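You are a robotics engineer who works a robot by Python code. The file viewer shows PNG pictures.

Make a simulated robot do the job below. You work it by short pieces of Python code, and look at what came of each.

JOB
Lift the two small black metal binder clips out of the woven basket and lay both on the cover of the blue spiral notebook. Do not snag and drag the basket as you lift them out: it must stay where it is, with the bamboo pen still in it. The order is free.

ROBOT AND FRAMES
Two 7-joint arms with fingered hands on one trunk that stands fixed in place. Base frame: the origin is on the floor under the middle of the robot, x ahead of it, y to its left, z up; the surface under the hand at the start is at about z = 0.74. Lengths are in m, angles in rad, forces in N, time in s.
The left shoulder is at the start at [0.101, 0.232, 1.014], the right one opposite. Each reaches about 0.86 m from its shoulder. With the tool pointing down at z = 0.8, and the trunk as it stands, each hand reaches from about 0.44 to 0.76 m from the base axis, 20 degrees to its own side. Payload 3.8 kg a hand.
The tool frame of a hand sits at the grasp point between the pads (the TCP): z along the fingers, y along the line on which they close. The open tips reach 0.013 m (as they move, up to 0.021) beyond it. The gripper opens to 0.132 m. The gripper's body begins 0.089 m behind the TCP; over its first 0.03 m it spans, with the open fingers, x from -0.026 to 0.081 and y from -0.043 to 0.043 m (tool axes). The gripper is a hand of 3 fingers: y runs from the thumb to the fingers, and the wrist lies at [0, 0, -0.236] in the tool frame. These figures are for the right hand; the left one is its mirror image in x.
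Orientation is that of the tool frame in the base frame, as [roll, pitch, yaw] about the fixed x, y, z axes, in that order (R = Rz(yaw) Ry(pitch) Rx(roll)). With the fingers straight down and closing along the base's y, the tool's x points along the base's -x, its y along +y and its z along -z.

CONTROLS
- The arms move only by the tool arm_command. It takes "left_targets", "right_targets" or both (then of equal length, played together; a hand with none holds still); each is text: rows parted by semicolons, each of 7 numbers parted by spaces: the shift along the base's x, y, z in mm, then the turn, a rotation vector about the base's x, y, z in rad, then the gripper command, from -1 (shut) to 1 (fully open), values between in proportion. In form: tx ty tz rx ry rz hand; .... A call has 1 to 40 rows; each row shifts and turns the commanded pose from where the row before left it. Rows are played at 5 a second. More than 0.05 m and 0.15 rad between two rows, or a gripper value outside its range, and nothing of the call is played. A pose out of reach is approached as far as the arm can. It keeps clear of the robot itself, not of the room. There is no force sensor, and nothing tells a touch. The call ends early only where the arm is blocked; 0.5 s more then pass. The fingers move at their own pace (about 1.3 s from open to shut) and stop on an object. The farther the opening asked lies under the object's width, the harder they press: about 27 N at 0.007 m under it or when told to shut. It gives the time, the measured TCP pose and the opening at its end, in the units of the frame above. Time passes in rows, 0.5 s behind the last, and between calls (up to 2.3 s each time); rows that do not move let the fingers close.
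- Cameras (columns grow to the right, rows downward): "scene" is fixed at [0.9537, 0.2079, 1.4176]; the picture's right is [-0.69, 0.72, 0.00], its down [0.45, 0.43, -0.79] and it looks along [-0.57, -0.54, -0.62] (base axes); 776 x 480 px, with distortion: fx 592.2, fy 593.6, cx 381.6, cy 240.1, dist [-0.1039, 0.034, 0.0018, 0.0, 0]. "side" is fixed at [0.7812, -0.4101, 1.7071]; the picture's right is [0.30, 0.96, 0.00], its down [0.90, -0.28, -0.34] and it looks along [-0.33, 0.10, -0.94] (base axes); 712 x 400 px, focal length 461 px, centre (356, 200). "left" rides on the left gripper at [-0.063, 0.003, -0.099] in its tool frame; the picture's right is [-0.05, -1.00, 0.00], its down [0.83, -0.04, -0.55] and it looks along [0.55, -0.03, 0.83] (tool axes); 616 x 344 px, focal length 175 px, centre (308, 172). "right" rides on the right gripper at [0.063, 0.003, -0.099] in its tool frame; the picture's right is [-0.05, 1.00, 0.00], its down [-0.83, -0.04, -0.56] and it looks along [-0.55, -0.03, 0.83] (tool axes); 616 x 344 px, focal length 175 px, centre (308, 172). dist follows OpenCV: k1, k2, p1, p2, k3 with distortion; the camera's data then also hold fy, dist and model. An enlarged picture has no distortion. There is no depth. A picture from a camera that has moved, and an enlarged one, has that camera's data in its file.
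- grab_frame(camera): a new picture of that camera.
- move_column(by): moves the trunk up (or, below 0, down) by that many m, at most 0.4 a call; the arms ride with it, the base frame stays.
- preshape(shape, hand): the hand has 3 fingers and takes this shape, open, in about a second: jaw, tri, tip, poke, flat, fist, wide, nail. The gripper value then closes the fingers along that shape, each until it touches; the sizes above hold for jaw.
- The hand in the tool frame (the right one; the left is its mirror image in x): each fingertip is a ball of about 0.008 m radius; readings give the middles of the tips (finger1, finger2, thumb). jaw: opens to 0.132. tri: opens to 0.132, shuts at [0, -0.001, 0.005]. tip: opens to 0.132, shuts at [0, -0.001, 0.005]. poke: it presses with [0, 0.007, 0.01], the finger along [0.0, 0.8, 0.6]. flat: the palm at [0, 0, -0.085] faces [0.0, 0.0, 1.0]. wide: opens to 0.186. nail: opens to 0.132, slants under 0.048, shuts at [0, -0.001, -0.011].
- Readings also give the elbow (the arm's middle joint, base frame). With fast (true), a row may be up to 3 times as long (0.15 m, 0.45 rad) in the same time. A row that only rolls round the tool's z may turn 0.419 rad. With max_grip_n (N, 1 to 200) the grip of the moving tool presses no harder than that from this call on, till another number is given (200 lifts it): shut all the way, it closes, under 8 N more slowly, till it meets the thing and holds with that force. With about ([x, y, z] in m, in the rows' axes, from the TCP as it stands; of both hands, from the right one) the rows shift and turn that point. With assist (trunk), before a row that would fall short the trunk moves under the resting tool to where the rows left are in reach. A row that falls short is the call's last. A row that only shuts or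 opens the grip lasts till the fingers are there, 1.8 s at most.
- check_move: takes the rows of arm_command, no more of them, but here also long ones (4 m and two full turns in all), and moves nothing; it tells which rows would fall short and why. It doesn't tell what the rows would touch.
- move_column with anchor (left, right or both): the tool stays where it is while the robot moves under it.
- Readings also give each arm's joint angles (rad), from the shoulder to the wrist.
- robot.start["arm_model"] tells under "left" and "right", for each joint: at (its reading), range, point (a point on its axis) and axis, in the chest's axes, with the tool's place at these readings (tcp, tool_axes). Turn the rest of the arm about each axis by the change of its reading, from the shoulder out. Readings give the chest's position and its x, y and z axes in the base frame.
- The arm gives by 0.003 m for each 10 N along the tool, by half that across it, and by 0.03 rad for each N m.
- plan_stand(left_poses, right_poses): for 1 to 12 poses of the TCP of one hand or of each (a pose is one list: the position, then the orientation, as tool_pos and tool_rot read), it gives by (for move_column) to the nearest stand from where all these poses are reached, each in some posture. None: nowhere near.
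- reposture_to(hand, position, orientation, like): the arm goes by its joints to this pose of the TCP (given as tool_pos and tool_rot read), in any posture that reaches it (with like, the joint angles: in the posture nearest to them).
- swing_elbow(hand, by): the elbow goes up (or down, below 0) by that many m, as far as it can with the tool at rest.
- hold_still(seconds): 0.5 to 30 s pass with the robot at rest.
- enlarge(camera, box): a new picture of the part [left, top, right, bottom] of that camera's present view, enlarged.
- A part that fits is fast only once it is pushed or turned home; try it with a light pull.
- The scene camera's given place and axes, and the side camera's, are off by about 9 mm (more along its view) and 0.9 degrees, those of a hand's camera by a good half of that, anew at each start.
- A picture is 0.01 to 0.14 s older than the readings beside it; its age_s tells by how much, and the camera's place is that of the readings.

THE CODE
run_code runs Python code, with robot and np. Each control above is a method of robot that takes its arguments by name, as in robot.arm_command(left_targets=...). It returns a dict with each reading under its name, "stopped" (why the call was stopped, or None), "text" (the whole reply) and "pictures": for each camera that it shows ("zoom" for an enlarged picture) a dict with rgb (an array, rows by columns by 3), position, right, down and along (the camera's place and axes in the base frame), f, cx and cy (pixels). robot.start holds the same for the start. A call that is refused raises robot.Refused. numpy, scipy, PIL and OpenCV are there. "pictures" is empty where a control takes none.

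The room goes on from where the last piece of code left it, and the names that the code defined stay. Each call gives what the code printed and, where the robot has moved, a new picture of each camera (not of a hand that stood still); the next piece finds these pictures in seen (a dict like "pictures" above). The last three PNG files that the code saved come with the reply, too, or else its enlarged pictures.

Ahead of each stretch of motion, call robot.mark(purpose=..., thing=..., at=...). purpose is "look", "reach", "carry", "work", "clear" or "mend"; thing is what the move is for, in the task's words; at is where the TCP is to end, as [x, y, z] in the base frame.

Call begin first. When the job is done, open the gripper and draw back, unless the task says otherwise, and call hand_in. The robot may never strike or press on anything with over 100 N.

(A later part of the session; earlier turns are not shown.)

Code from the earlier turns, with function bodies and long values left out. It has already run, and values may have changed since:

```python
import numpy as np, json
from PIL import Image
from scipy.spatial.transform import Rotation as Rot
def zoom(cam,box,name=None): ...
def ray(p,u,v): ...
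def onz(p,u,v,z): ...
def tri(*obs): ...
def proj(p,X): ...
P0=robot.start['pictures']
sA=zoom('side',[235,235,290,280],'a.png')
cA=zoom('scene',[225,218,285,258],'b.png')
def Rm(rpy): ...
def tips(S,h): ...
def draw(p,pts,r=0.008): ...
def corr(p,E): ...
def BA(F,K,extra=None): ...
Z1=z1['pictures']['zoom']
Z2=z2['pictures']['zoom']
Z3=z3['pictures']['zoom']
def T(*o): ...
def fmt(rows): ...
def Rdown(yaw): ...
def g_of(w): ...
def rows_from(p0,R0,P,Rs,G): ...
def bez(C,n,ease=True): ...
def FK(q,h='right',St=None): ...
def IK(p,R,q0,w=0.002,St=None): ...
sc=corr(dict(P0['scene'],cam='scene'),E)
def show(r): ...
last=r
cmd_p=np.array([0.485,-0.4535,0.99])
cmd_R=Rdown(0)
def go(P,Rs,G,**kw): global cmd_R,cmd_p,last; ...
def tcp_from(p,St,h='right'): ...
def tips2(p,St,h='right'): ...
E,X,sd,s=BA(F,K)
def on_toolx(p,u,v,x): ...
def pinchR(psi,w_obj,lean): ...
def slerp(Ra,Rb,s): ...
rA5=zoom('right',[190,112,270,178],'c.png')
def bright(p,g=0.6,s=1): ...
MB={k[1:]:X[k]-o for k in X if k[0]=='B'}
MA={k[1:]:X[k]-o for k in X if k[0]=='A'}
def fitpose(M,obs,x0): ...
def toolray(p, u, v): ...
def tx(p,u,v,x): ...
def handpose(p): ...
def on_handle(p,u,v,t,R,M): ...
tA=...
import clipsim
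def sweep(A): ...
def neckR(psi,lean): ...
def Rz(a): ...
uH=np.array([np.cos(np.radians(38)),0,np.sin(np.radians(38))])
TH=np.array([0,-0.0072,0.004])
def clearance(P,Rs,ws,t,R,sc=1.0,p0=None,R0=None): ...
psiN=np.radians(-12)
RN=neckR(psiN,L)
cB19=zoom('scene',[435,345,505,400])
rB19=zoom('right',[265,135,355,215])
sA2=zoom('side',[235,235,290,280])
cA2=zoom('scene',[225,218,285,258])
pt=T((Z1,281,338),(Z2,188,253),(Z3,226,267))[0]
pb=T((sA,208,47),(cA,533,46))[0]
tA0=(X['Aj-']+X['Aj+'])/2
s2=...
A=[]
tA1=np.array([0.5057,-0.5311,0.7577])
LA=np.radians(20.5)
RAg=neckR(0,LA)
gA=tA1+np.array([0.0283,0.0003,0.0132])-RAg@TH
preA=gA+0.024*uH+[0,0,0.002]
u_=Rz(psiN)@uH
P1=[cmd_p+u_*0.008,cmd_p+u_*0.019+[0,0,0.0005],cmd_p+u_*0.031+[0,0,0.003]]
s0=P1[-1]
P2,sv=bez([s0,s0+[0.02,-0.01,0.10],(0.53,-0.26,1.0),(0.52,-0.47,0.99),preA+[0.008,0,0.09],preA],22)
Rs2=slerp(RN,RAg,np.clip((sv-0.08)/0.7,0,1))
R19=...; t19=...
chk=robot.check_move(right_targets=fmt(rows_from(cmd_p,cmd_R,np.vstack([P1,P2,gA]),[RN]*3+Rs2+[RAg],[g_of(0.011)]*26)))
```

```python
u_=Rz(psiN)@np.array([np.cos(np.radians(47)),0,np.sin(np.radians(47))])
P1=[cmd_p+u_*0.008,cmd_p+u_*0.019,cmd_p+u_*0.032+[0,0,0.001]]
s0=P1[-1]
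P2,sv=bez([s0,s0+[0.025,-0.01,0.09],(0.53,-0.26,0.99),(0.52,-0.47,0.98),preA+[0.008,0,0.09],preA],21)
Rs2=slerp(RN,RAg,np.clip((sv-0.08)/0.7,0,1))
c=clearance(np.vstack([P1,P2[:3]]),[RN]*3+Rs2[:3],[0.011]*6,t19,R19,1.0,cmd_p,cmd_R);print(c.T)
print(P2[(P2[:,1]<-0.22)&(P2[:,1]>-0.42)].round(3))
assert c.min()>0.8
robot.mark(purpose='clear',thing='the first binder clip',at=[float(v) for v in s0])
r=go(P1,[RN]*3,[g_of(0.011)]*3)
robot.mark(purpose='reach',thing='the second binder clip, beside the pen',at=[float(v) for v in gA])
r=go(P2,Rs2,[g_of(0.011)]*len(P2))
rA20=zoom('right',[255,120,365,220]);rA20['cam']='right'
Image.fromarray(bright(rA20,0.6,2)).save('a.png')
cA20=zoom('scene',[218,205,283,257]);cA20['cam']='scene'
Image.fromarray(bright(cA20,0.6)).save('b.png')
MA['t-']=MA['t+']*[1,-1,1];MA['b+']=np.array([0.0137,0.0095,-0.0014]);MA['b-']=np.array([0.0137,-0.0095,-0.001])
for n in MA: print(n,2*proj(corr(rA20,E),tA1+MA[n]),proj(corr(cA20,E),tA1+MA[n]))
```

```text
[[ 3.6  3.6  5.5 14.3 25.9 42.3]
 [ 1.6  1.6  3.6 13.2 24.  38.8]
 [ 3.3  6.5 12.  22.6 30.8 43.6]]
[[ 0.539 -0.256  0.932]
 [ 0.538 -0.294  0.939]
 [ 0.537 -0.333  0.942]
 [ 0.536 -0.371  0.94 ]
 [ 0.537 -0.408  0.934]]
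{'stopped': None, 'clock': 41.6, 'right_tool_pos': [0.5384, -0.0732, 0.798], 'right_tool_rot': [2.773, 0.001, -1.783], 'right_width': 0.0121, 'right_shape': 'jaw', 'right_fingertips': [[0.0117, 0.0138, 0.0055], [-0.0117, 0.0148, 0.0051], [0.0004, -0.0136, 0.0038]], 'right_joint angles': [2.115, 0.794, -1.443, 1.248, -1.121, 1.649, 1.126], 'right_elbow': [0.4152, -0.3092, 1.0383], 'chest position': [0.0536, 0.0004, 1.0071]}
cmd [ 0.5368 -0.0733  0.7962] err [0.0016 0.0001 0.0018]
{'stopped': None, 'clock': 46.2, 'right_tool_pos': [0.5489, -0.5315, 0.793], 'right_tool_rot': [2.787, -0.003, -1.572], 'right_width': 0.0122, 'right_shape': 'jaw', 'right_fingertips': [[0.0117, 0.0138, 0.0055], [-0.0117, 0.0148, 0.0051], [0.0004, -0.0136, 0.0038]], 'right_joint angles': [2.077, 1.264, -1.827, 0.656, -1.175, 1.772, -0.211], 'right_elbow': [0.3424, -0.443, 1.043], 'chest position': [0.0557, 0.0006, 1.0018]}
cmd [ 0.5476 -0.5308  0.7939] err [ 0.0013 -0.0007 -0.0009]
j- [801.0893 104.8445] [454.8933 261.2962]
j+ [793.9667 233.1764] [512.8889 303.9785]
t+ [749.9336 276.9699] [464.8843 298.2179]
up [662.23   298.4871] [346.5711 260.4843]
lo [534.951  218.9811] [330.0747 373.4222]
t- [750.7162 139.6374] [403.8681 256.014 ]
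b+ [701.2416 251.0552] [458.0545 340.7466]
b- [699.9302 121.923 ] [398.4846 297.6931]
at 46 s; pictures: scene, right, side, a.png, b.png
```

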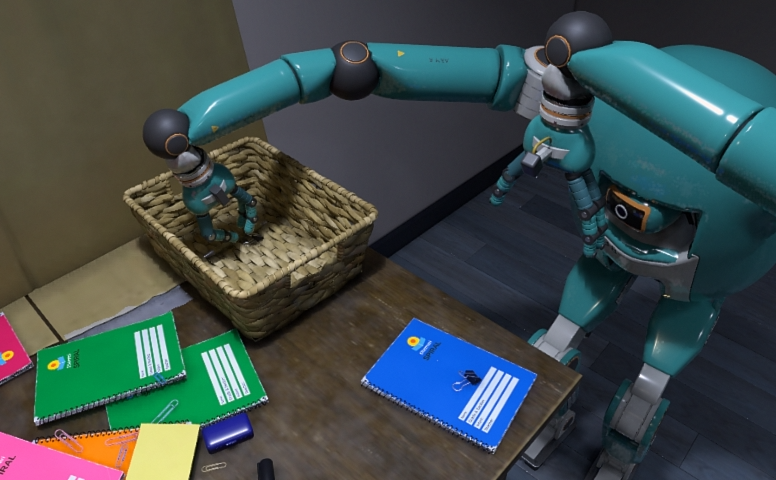

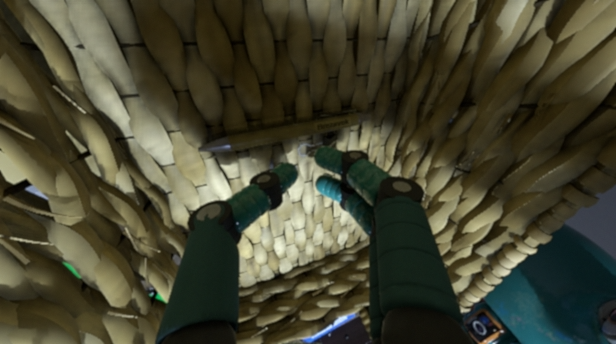

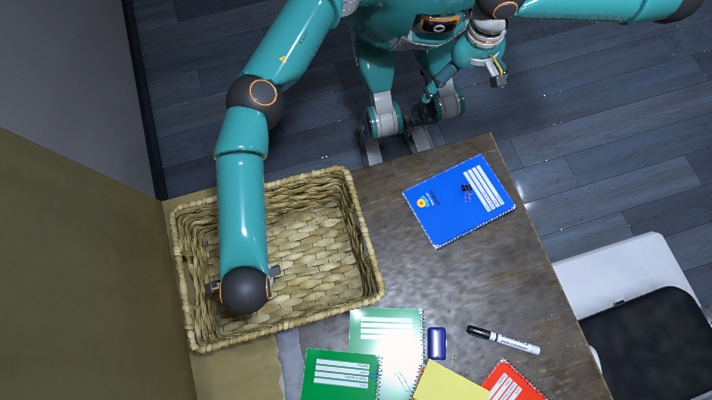

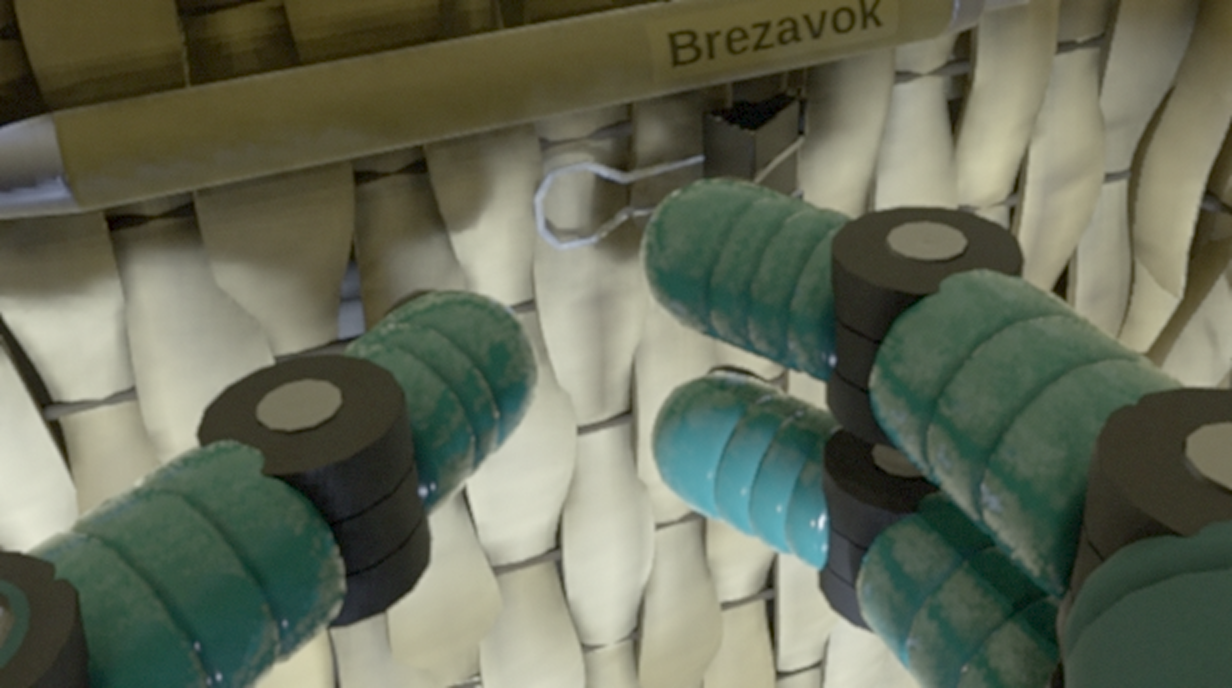

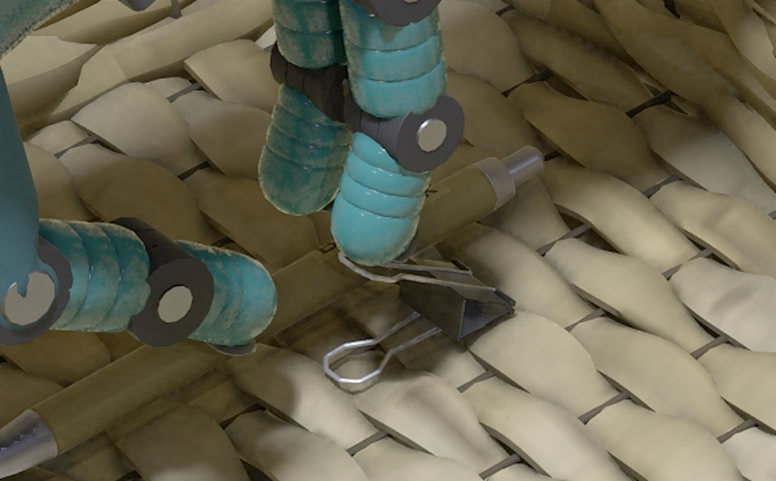

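```python
t20,R20=fitpose(MA,[('j-',rA20,401,49),('t-',rA20,377,65),('b-',rA20,352,57),('lo',rA20,268.5,106),('j+',cA20,514,305),('t+',cA20,465,299),('b+',cA20,459,342),('up',cA20,341,257),('lo',cA20,329,372)],[0.506,-0.531,0.758,0,0,0])
th=T((rA20,235,178),(cA20,234,301));f2=T((rA20,357.5,218),(cA20,373,224));f1=T((rA20,355,124),(cA20,299,174));print(th,f1,f2)
print('tri',((np.array([f1[0],f2[0],th[0]])-t20)*1000).round(1))
print('readings',((tips(last,'right')-t20)*1000).round(1))
tp,R=handpose(rA20);print('campose',((tp+np.array(last['right_fingertips'])@R.T-t20)*1000).round(1))
print('planned',((cmd_p+np.array(last['right_fingertips'])@RAg.T-tA1)*1000).round(1), cmd_p-gA)
```

```text
pose [ 0.5052 -0.5311  0.7568] [ 2.8 -0.4 -1.8] res [-0.   0.3 -0.2 -0.1 -0.3  0.1 -0.  -0.4  0.   0.  -0.2 -0.3 -0.2 -0.3
  0.6  0.1  0.1  0.1]
(array([ 0.5586, -0.5322,  0.7834]), [0.00034981038128454684, 0.0003498103812846964]) (array([ 0.5342, -0.5438,  0.7932]), [0.00043402235169765695, 0.0004340223516977759]) (array([ 0.5341, -0.5204,  0.7934]), [0.00038445871942476484, 0.00038445871942493695])
tri [[ 29.  -12.7  36.4]
 [ 28.9  10.7  36.6]
 [ 53.4  -1.1  26.5]]
readings [[ 28.8 -12.1  35.8]
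 [ 28.1  11.3  36.5]
 [ 55.1  -0.9  27.9]]
campose [[ 28.4 -11.8  35.6]
 [ 27.6  11.6  36.3]
 [ 54.7  -0.5  27.7]]
planned [[ 27.  -11.4  35.9]
 [ 26.2  12.   36.7]
 [ 53.3  -0.1  27.9]] [0.0189 0.     0.0168]
at 46 s; pictures: none, as the robot has not moved
```

```python
gA=cmd_p+np.array([-0.0198,0.0010,-0.0163])
robot.mark(purpose='reach',thing='the second binder clip, by its wire handle',at=[float(v) for v in gA])
P=[cmd_p+(gA-cmd_p)*s for s in (0.2,0.5,0.78,0.94,1.0,1.0,1.0,1.0)]
r=go(P,[RAg]*8,[g_of(0.011)]*6+[-1,-1],max_grip_n=3)
rA21=zoom('right',[265,125,355,215]);rA21['cam']='right'
Image.fromarray(bright(rA21,0.6,2)).save('a.png')
cA21=zoom('scene',[222,212,277,256]);cA21['cam']='scene'
Image.fromarray(bright(cA21,0.6)).save('b.png')
for n in MA: print(n,2*proj(corr(rA21,E),t20+R20@MA[n]),proj(corr(cA21,E),t20+R20@MA[n]))
print('readings',((tips(last,'right')-t20)*1000).round(1))
```

```text
{'stopped': None, 'clock': 48.9, 'right_tool_pos': [0.5269, -0.5304, 0.7779], 'right_tool_rot': [2.787, -0.003, -1.572], 'right_width': 0.0, 'right_shape': 'jaw', 'right_fingertips': [[0.0123, 0.0051, 0.0051], [-0.012, 0.0062, 0.0051], [-0.0003, -0.005, 0.0045]], 'right_joint angles': [2.072, 1.374, -1.826, 0.876, -1.178, 1.705, -0.113], 'right_elbow': [0.321, -0.4712, 1.0516], 'chest position': [0.0557, 0.0006, 1.0018]}
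cmd [ 0.5278 -0.5298  0.7776] err [-0.0009 -0.0006  0.0003]
j- [716.3254 146.3488] [482.638 236.788]
j+ [713.8464 305.8039] [547.5076 284.3669]
t+ [652.8434 360.8494] [488.3573 275.1814]
up [521.2036 390.3486] [346.2887 227.8117]
lo [377.2178 286.1352] [329.3777 363.9625]
t- [646.2895 188.4997] [420.1712 228.3389]
b+ [596.1468 327.3821] [481.2231 326.4404]
b- [587.3994 166.2493] [414.5657 278.3914]
readings [[ 15.1 -11.6  18.1]
 [ 14.1  12.7  18.4]
 [ 24.8   1.   15.1]]
at 49 s; pictures: scene, right, side, a.png, b.png
```

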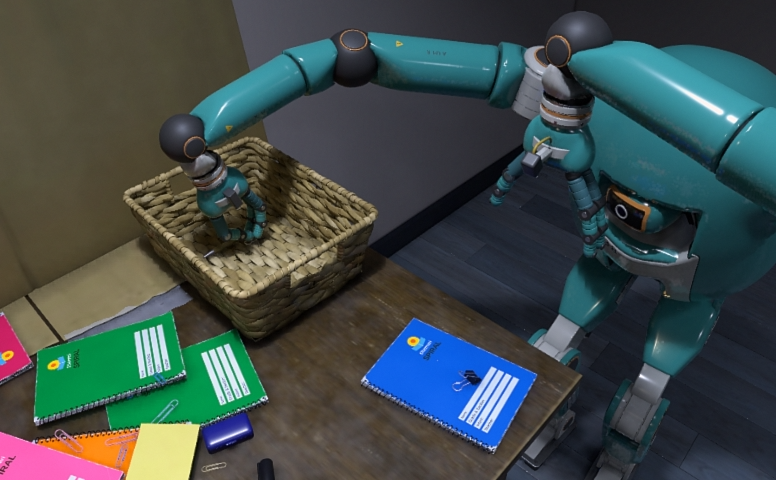

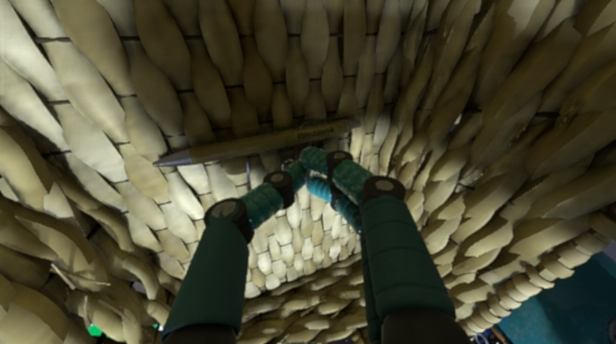

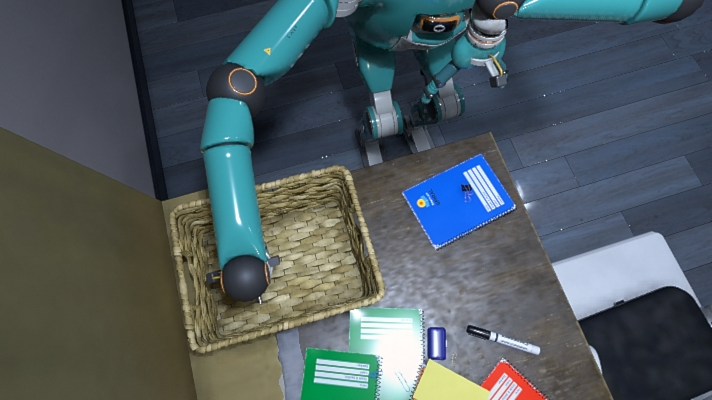

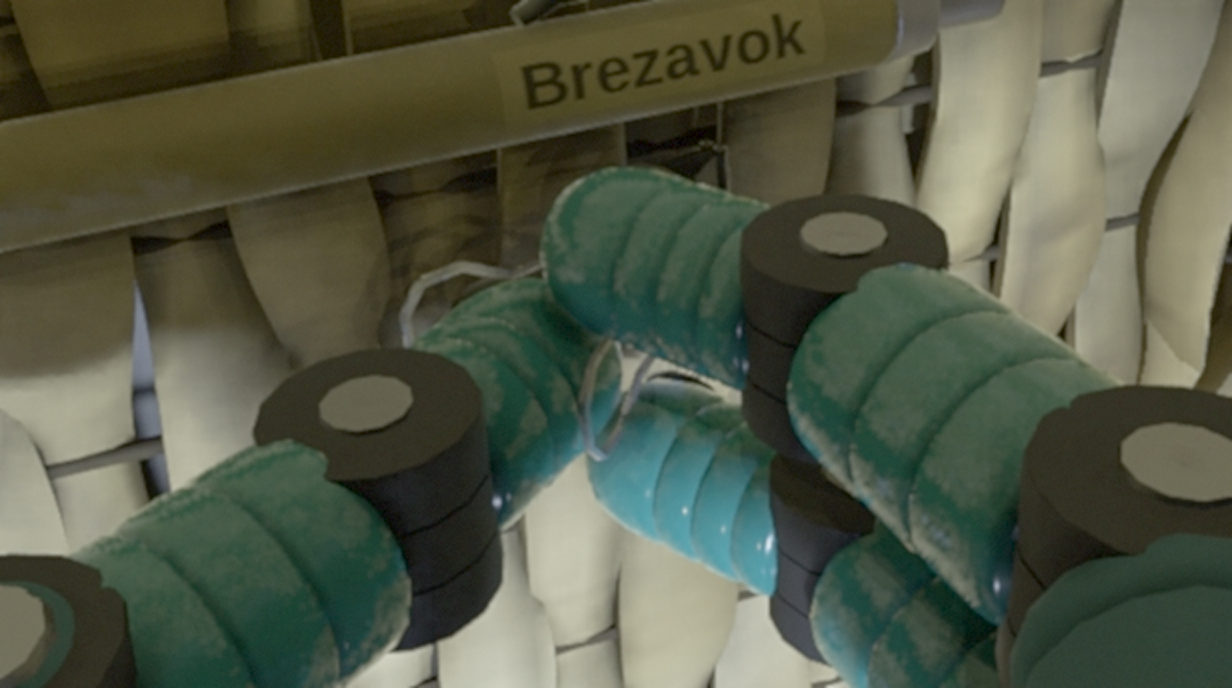

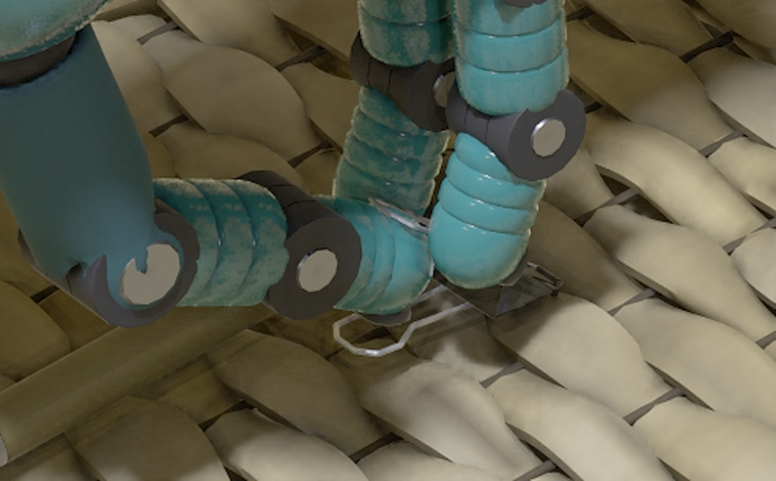

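```python
robot.mark(purpose='carry',thing='the second binder clip, to the blue notebook',at=[0.528,-0.118,0.772])
P=[cmd_p+[0,y,d] for y,d in ((0,0.004),(0.0003,0.011),(0.001,0.019),(0.002,0.028),(0.004,0.037),(0.006,0.045))]
r=go(P,[RAg]*6,[-1]*6)
rA22=zoom('right',[265,135,355,215]);rA22['cam']='right'
Image.fromarray(bright(rA22,0.6,2)).save('a.png')
cA22=zoom('scene',[215,197,280,250]);cA22['cam']='scene'
Image.fromarray(bright(cA22,0.6)).save('b.png')
```

```text
{'stopped': None, 'clock': 50.4, 'right_tool_pos': [0.5284, -0.5233, 0.822], 'right_tool_rot': [2.787, -0.003, -1.572], 'right_width': 0.0, 'right_shape': 'jaw', 'right_fingertips': [[0.0111, 0.0036, 0.0052], [-0.0121, 0.006, 0.0048], [-0.0003, -0.005, 0.0045]], 'right_joint angles': [2.155, 1.391, -1.808, 0.885, -1.208, 1.798, -0.094], 'right_elbow': [0.3188, -0.4657, 1.068], 'chest position': [0.0557, 0.0006, 1.0018]}
cmd [ 0.5278 -0.5238  0.8226] err [ 0.0006  0.0005 -0.0006]
at 50 s; pictures: scene, right, side, a.png, b.png
```

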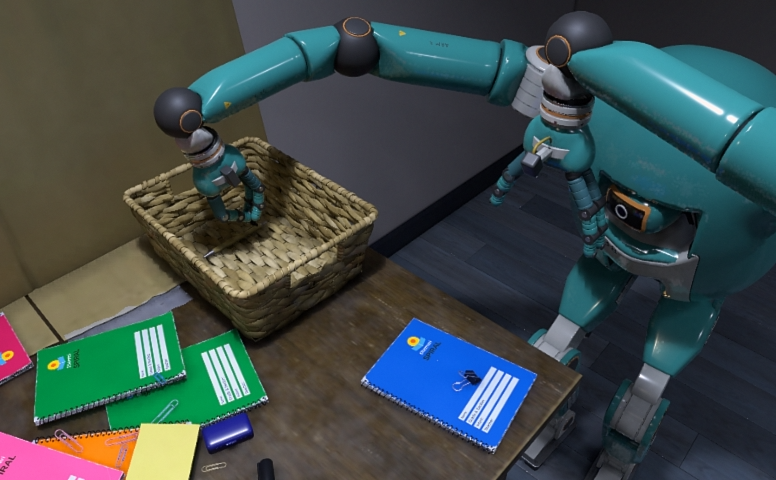

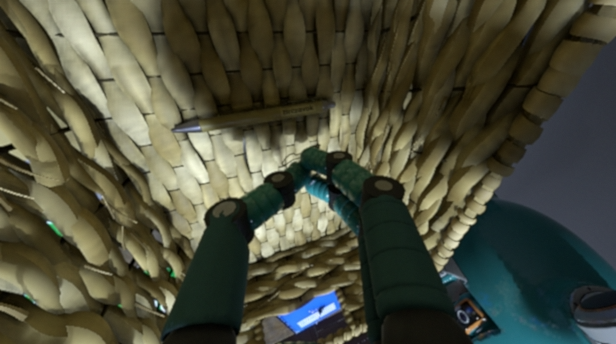

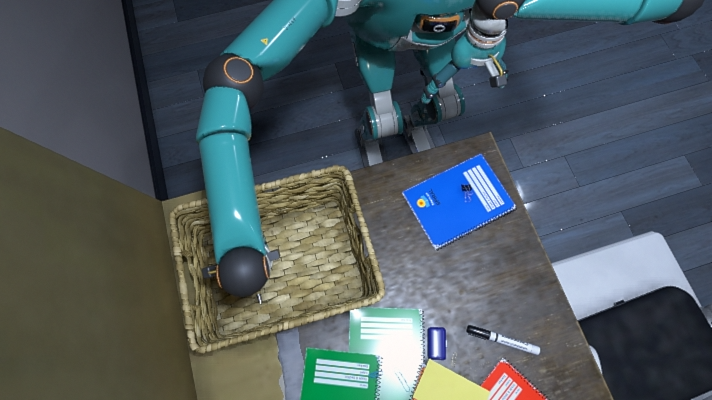

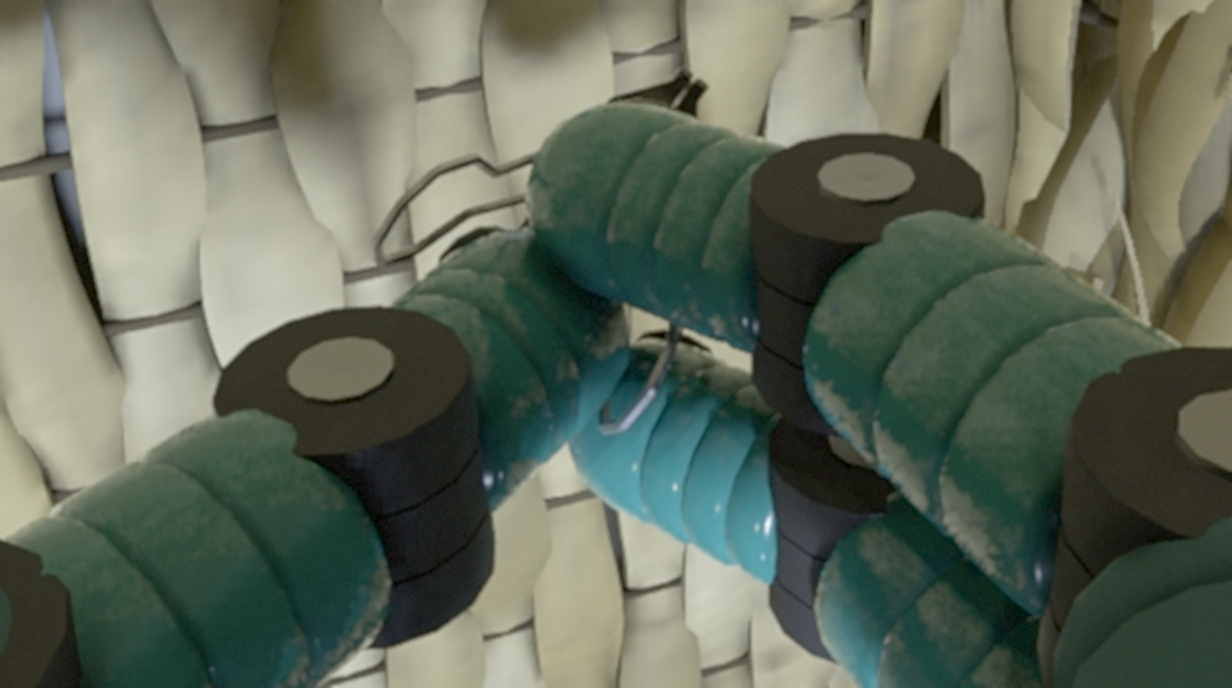

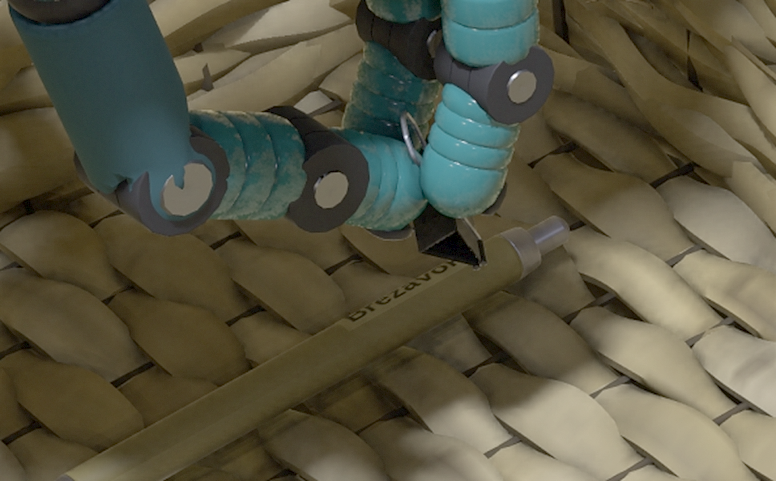

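```python
t22,R22=fitpose(MA,[('j-',rA22,351,42),('lo',rA22,190,127),('up',rA22,303,214),('j+',cA22,482,264),('b+',cA22,417,250),('up',cA22,403,116)],[0.515,-0.523,0.80,0,-0.4,-0.4])
r=robot.hold_still(seconds=1.5);last=r;show(r)
rA23=zoom('right',[265,135,355,215]);rA23['cam']='right'
cA23=zoom('scene',[215,197,280,250]);cA23['cam']='scene'
Image.fromarray(np.hstack([bright(rA22,0.6,2)[:520,300:850],bright(rA23,0.6,2)[:520,300:850]])).save('a.png')
Image.fromarray(np.hstack([bright(cA22,0.6,2)[150:600,650:1100],bright(cA23,0.6,2)[150:600,650:1100]])).save('b.png')
```

```text
pose [ 0.5129 -0.5253  0.7967] [-20.1 -33.2 -14.6] res [-0.5  0.5 -0.4 -0.6  2.2  0.4 -0.2 -0.9  0.1  0.4 -0.9  1.4]
{'stopped': None, 'clock': 51.9, 'right_tool_pos': [0.5286, -0.5232, 0.8217], 'right_tool_rot': [2.787, -0.003, -1.572], 'right_width': 0.0, 'right_shape': 'jaw', 'right_fingertips': [[0.0111, 0.0036, 0.0052], [-0.0119, 0.0053, 0.0058], [-0.0003, -0.005, 0.0045]], 'right_joint angles': [2.155, 1.391, -1.808, 0.885, -1.208, 1.798, -0.096], 'right_elbow': [0.316, -0.4663, 1.07], 'chest position': [0.0557, 0.0006, 1.0018]}
at 52 s; pictures: scene, side, a.png, b.png
```

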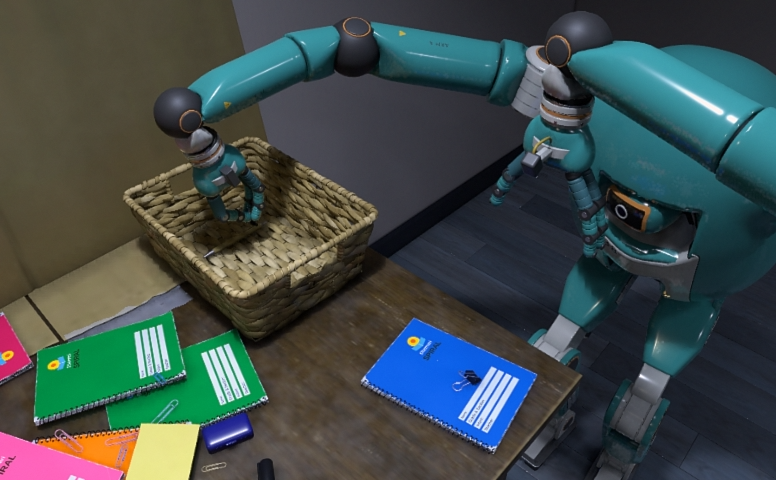

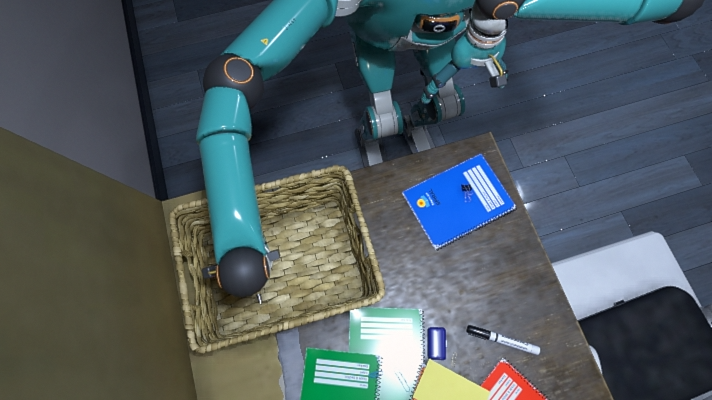

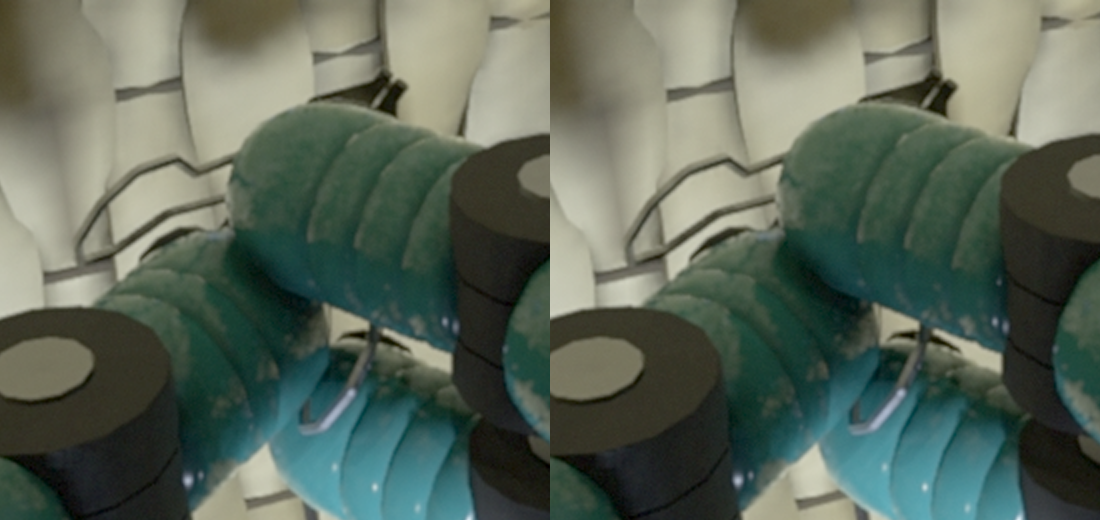

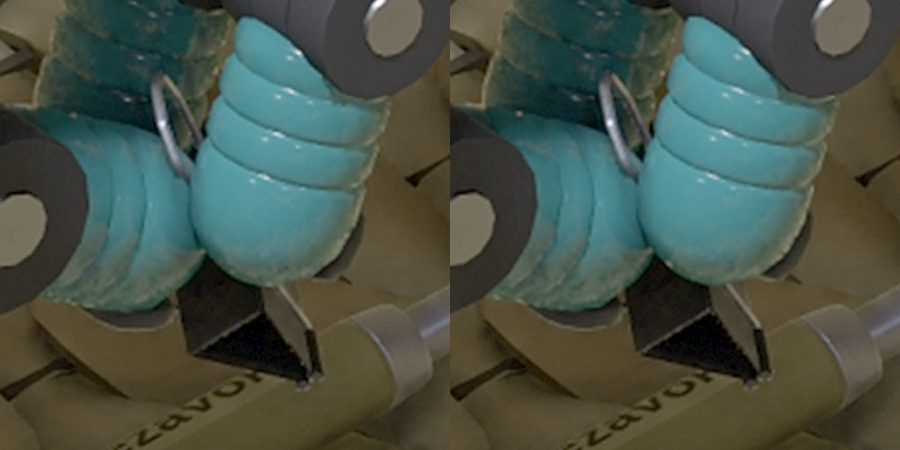

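```python
hovN=np.array([0.522,-0.120,0.800])
P,sv=bez([cmd_p,cmd_p+[-0.005,0.025,0.14],(0.522,-0.33,0.995),(0.522,-0.12,0.95),hovN],26)
print(P[(P[:,1]>-0.41)&(P[:,1]<-0.2)].round(3),np.linalg.norm(np.diff(P,axis=0),axis=1).max())
chk=robot.check_move(right_targets=fmt(rows_from(cmd_p,cmd_R,P,[RAg]*len(P),[-1]*len(P))));print(chk['text'])
assert 'every row is in reach' in chk['text']
assert P[(P[:,1]>-0.37)&(P[:,1]<-0.27),2].min()>0.93
robot.mark(purpose='carry',thing='the second binder clip, to the blue notebook',at=[0.526,-0.120,0.772])
r=go(P,[RAg]*len(P),[-1]*len(P))
rA24=zoom('right',[265,135,355,215]);rA24['cam']='right'
Image.fromarray(bright(rA24,0.7,2)).save('a.png')
uv=proj(sc,hovN-[0,0,0.012]);print(uv)
cA24=zoom('scene',[int(uv[0]-35),int(uv[1]-25),int(uv[0]+35),int(uv[1]+35)]);cA24['cam']='scene'
Image.fromarray(bright(cA24,0.6)).save('b.png')
```

```text
[[ 0.523 -0.397  0.945]
 [ 0.523 -0.37   0.95 ]
 [ 0.523 -0.342  0.953]
 [ 0.523 -0.313  0.952]
 [ 0.522 -0.285  0.949]
 [ 0.522 -0.257  0.944]
 [ 0.522 -0.231  0.936]
 [ 0.522 -0.206  0.925]] 0.028621467994432978
every row is in reach
right fingertips at the last pose, as now bent (base frame): [[0.517, -0.132, 0.796], [0.516, -0.108, 0.796], [0.525, -0.12, 0.794]]
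{'stopped': None, 'clock': 57.5, 'right_tool_pos': [0.5229, -0.1194, 0.7994], 'right_tool_rot': [2.783, 0.0, -1.57], 'right_width': 0.0, 'right_shape': 'jaw', 'right_fingertips': [[0.0111, 0.0036, 0.0052], [-0.0119, 0.0053, 0.0058], [-0.0003, -0.005, 0.0045]], 'right_joint angles': [2.34, 0.894, -1.815, 1.377, -0.93, 1.527, 0.838], 'right_elbow': [0.4012, -0.3245, 1.0919], 'chest position': [0.0556, 0.0016, 1.0014]}
cmd [ 0.522 -0.12   0.8  ] err [ 0.0009  0.0006 -0.0006]
[431.494  348.6876]
at 57 s; pictures: scene, right, side, a.png, b.png
```

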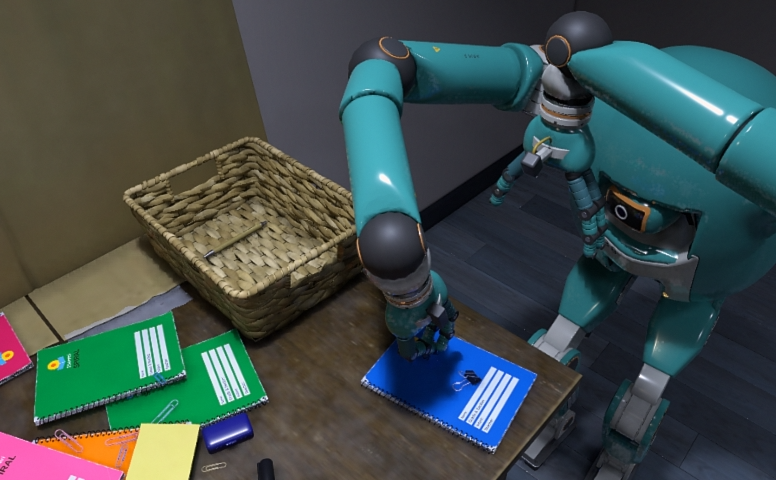

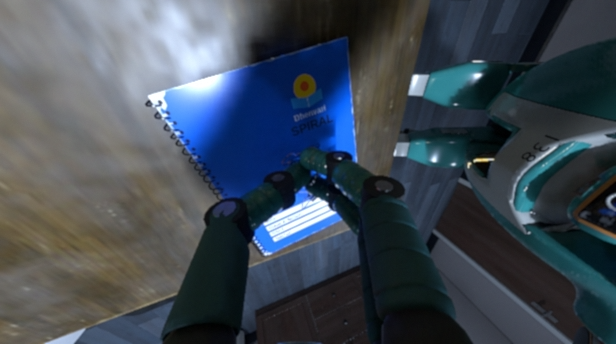

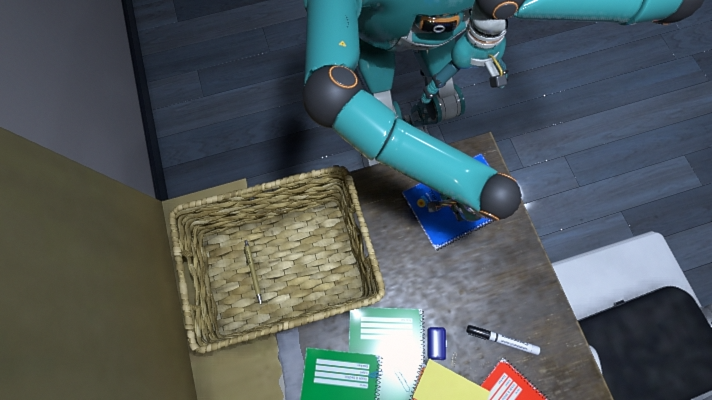

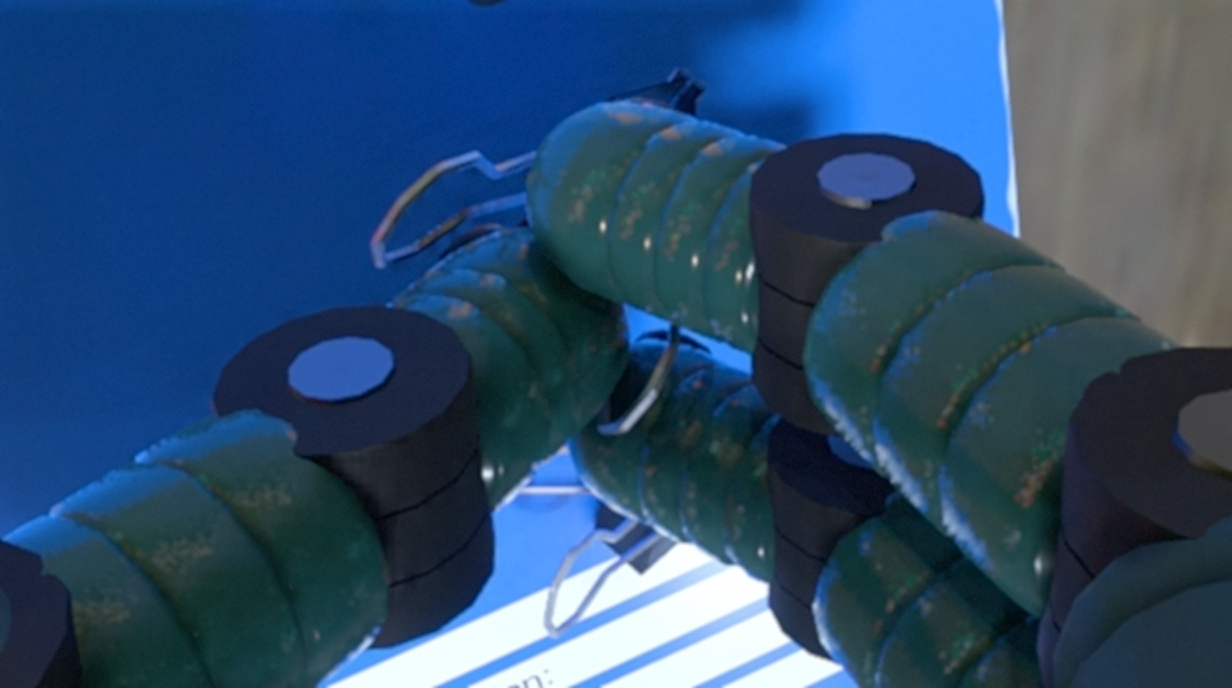

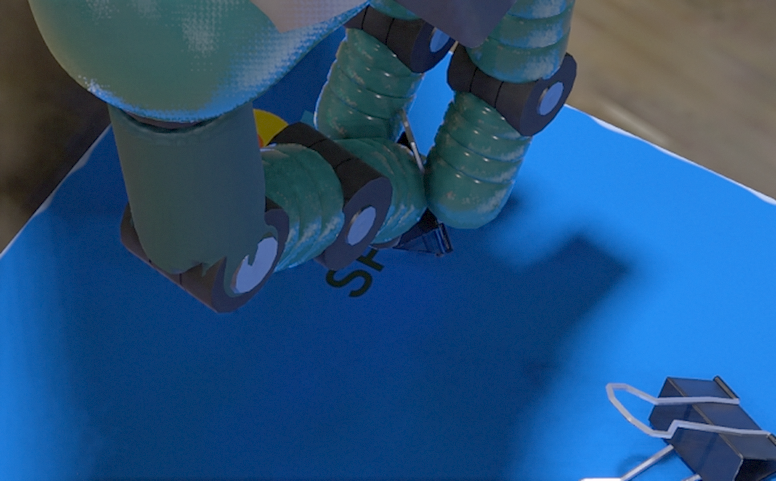

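```python
put=np.array([cmd_p[0]+0.005,cmd_p[1],0.7730])
robot.mark(purpose='carry',thing='the second binder clip, onto the blue notebook',at=[float(v) for v in put])
P=[cmd_p-[0,0,0.006],cmd_p-[0,0,0.014],cmd_p-[0,0,0.020],cmd_p+[0.002,0,-0.024],put]
r=go(P,[RAg]*5,[-1]*5)
robot.mark(purpose='clear',thing='the second binder clip',at=[0.54,-0.16,0.90])
r=go([put,put],[RAg]*2,[g_of(0.014)]*2)
cA25=zoom('scene',[397,332,467,390]);cA25['cam']='scene'
Image.fromarray(bright(cA25,0.6)).save('a.png')
rA25=zoom('right',[265,135,355,215]);rA25['cam']='right'
Image.fromarray(bright(rA25,0.7,2)).save('b.png')
```

```text
{'stopped': None, 'clock': 59.0, 'right_tool_pos': [0.5276, -0.1203, 0.7726], 'right_tool_rot': [2.783, 0.0, -1.57], 'right_width': 0.0, 'right_shape': 'jaw', 'right_fingertips': [[0.0111, 0.0036, 0.0052], [-0.0119, 0.0053, 0.0058], [0.0007, -0.004, 0.0039]], 'right_joint angles': [2.295, 0.869, -1.82, 1.349, -0.953, 1.494, 0.82], 'right_elbow': [0.4063, -0.3204, 1.0792], 'chest position': [0.0557, 0.0016, 1.0014]}
cmd [ 0.527 -0.12   0.773] err [ 0.0006 -0.0003 -0.0004]
{'stopped': None, 'clock': 60.3, 'right_tool_pos': [0.5273, -0.1196, 0.7723], 'right_tool_rot': [2.783, 0.0, -1.57], 'right_width': 0.0155, 'right_shape': 'jaw', 'right_fingertips': [[0.0125, 0.0153, 0.0058], [-0.0121, 0.0156, 0.0054], [0.0001, -0.0159, 0.0037]], 'right_joint angles': [2.293, 0.869, -1.822, 1.351, -0.953, 1.492, 0.822], 'right_elbow': [0.4063, -0.3204, 1.0792], 'chest position': [0.0557, 0.0016, 1.0014]}
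cmd [ 0.527 -0.12   0.773] err [ 0.0003  0.0004 -0.0007]
at 60 s; pictures: scene, right, side, a.png, b.png
```

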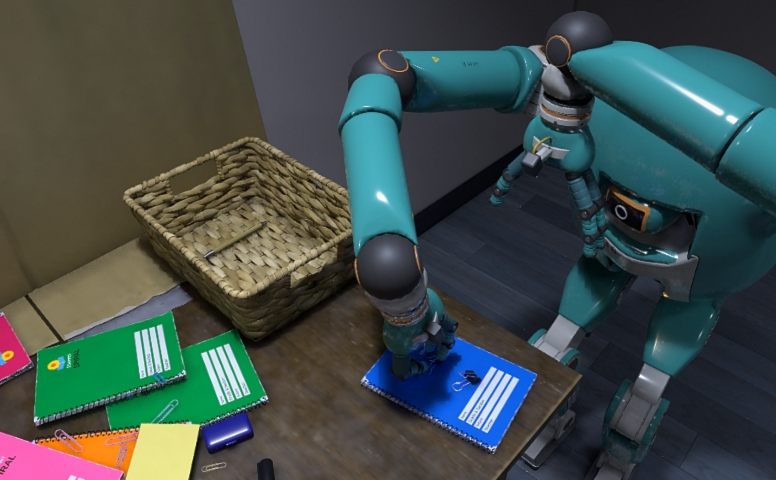

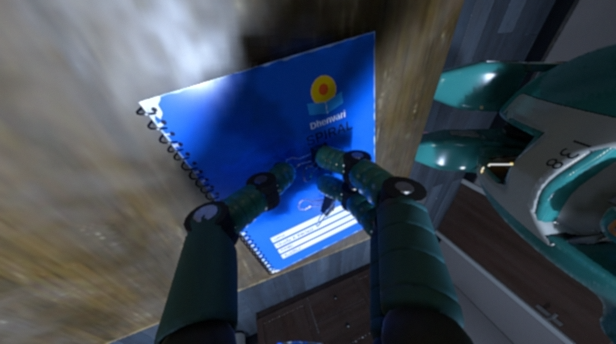

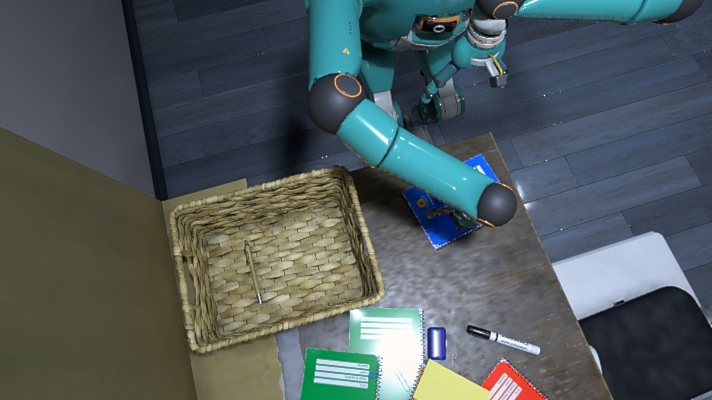

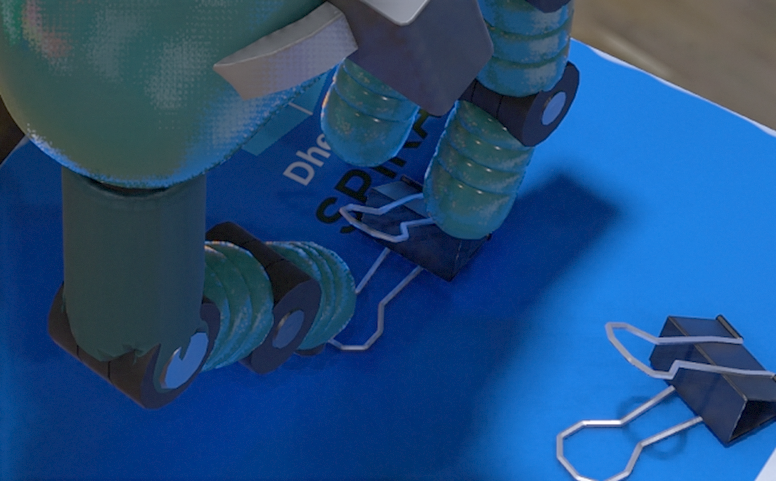

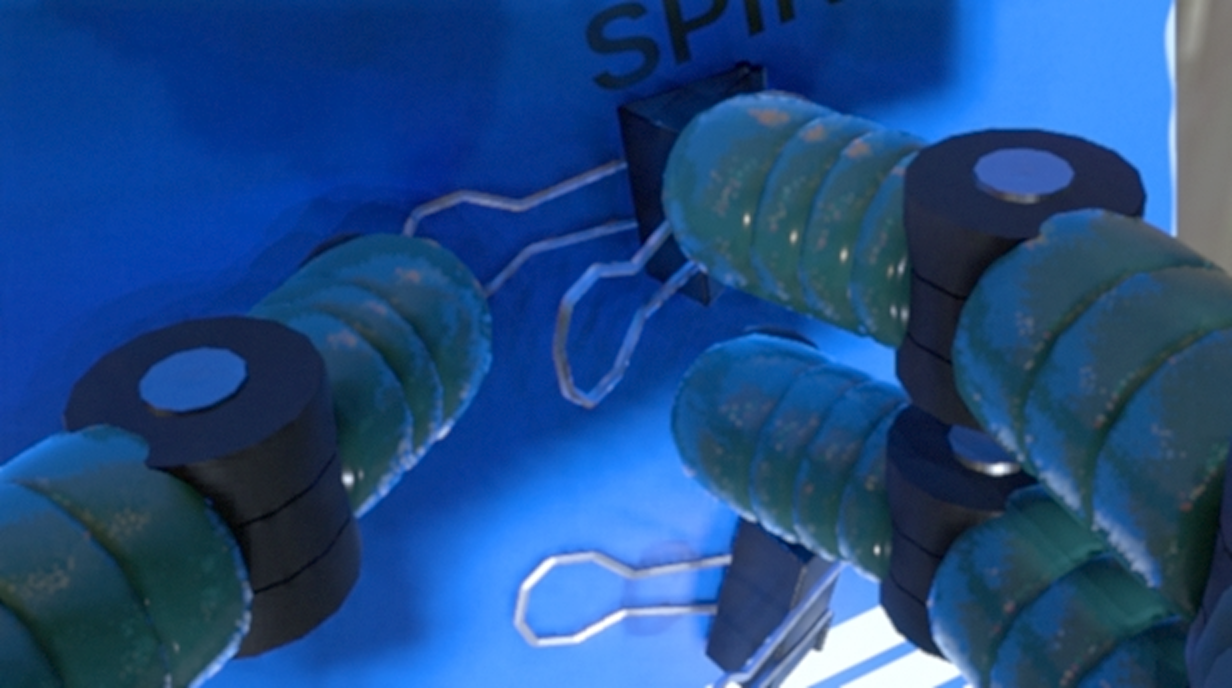

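```python
t25,R25=fitpose(MA,[('j-',rA25,381,34),('b-',rA25,310,53),('t+',rA25,353,152),('up',rA25,285,192),('j+',cA25,490,236),('b+',cA25,450,281),('up',cA25,345,215)],[0.505,-0.12,0.752,0,0,0.1])
u_=np.array([np.cos(np.radians(53)),0,np.sin(np.radians(53))])
P1=[cmd_p+u_*0.008,cmd_p+u_*0.019,cmd_p+u_*0.033]
endp=np.array([0.555,-0.17,0.91])
P2,sv=bez([P1[-1],P1[-1]+[0.015,0,0.04],(0.557,-0.15,0.88),endp],7)
ws=[0.014]*3+[0.014,0.03,0.06,0.09,0.12,0.132,0.132]
Pall=np.vstack([P1,P2])
c=clearance(Pall,[RAg]*10,ws,t25,R25,.905,cmd_p,cmd_R);print(c.T)
print(clearance(Pall,[RAg]*10,ws,t19,R19,1.0,cmd_p,cmd_R).min())
assert c.min()>1
robot.mark(purpose='clear',thing='the second binder clip',at=[float(v) for v in endp])
r=go(Pall,[RAg]*10,[g_of(w) for w in ws])
r=robot.hold_still(seconds=1.0);last=r;show(r)
cE=zoom('scene',[350,305,550,460],'a.png');cE['cam']='scene'
sE=zoom('side',[160,155,400,365],'b.png');sE['cam']='side'
a=robot.grab_frame(camera='side')['pictures']['side']['rgb'];b=robot.grab_frame(camera='scene')['pictures']['scene']['rgb']
d1=np.abs(a.astype(int)-P0['side']['rgb']).clip(0,80)*3;d2=np.abs(b.astype(int)-P0['scene']['rgb']).clip(0,80)*3
Image.fromarray(np.vstack([d1,d2[:,:712]]).astype('uint8')).save('c.png')
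```

```text
pose [ 0.5007 -0.1195  0.7524] [ 4.2 -1.5  5. ] res [-0.1  0.2  0.1  0.3  1.   1.   0.3 -1.1 -0.5 -0.5 -1.1  0.7  0.6  0.6]
[[ 5.2  5.5  9.1 18.5 28.1 47.2 74.9 99.  99.  99. ]
 [ 2.9  3.3  7.2 17.3 26.9 45.1 71.4 99.  99.  99. ]
 [ 3.5  8.9 14.9 26.2 33.7 51.3 74.7 97.9 99.  99. ]]
26.0
{'stopped': None, 'clock': 62.8, 'right_tool_pos': [0.5548, -0.1688, 0.9095], 'right_tool_rot': [2.784, 0.001, -1.572], 'right_width': 0.1219, 'right_shape': 'jaw', 'right_fingertips': [[0.0117, 0.0719, 0.0062], [-0.0118, 0.0726, 0.0052], [-0.0004, -0.0724, 0.0048]], 'right_joint angles': [2.454, 0.944, -1.754, 1.15, -0.908, 1.822, 0.691], 'right_elbow': [0.3856, -0.3325, 1.1259], 'chest position': [0.0557, 0.0016, 1.0014]}
cmd [ 0.555 -0.17   0.91 ] err [-0.0002  0.0012 -0.0005]
{'stopped': None, 'clock': 63.9, 'right_tool_pos': [0.5547, -0.1688, 0.909], 'right_tool_rot': [2.781, -0.001, -1.572], 'right_width': 0.1313, 'right_shape': 'jaw', 'right_fingertips': [[0.012, 0.0738, 0.0053], [-0.0118, 0.0743, 0.0051], [-0.0003, -0.0753, 0.005]], 'right_joint angles': [2.452, 0.942, -1.754, 1.15, -0.908, 1.822, 0.691], 'right_elbow': [0.3856, -0.3325, 1.1259], 'chest position': [0.0557, 0.0016, 1.0014]}
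at 64 s; pictures: scene, right, side, a.png, b.png, c.png
```

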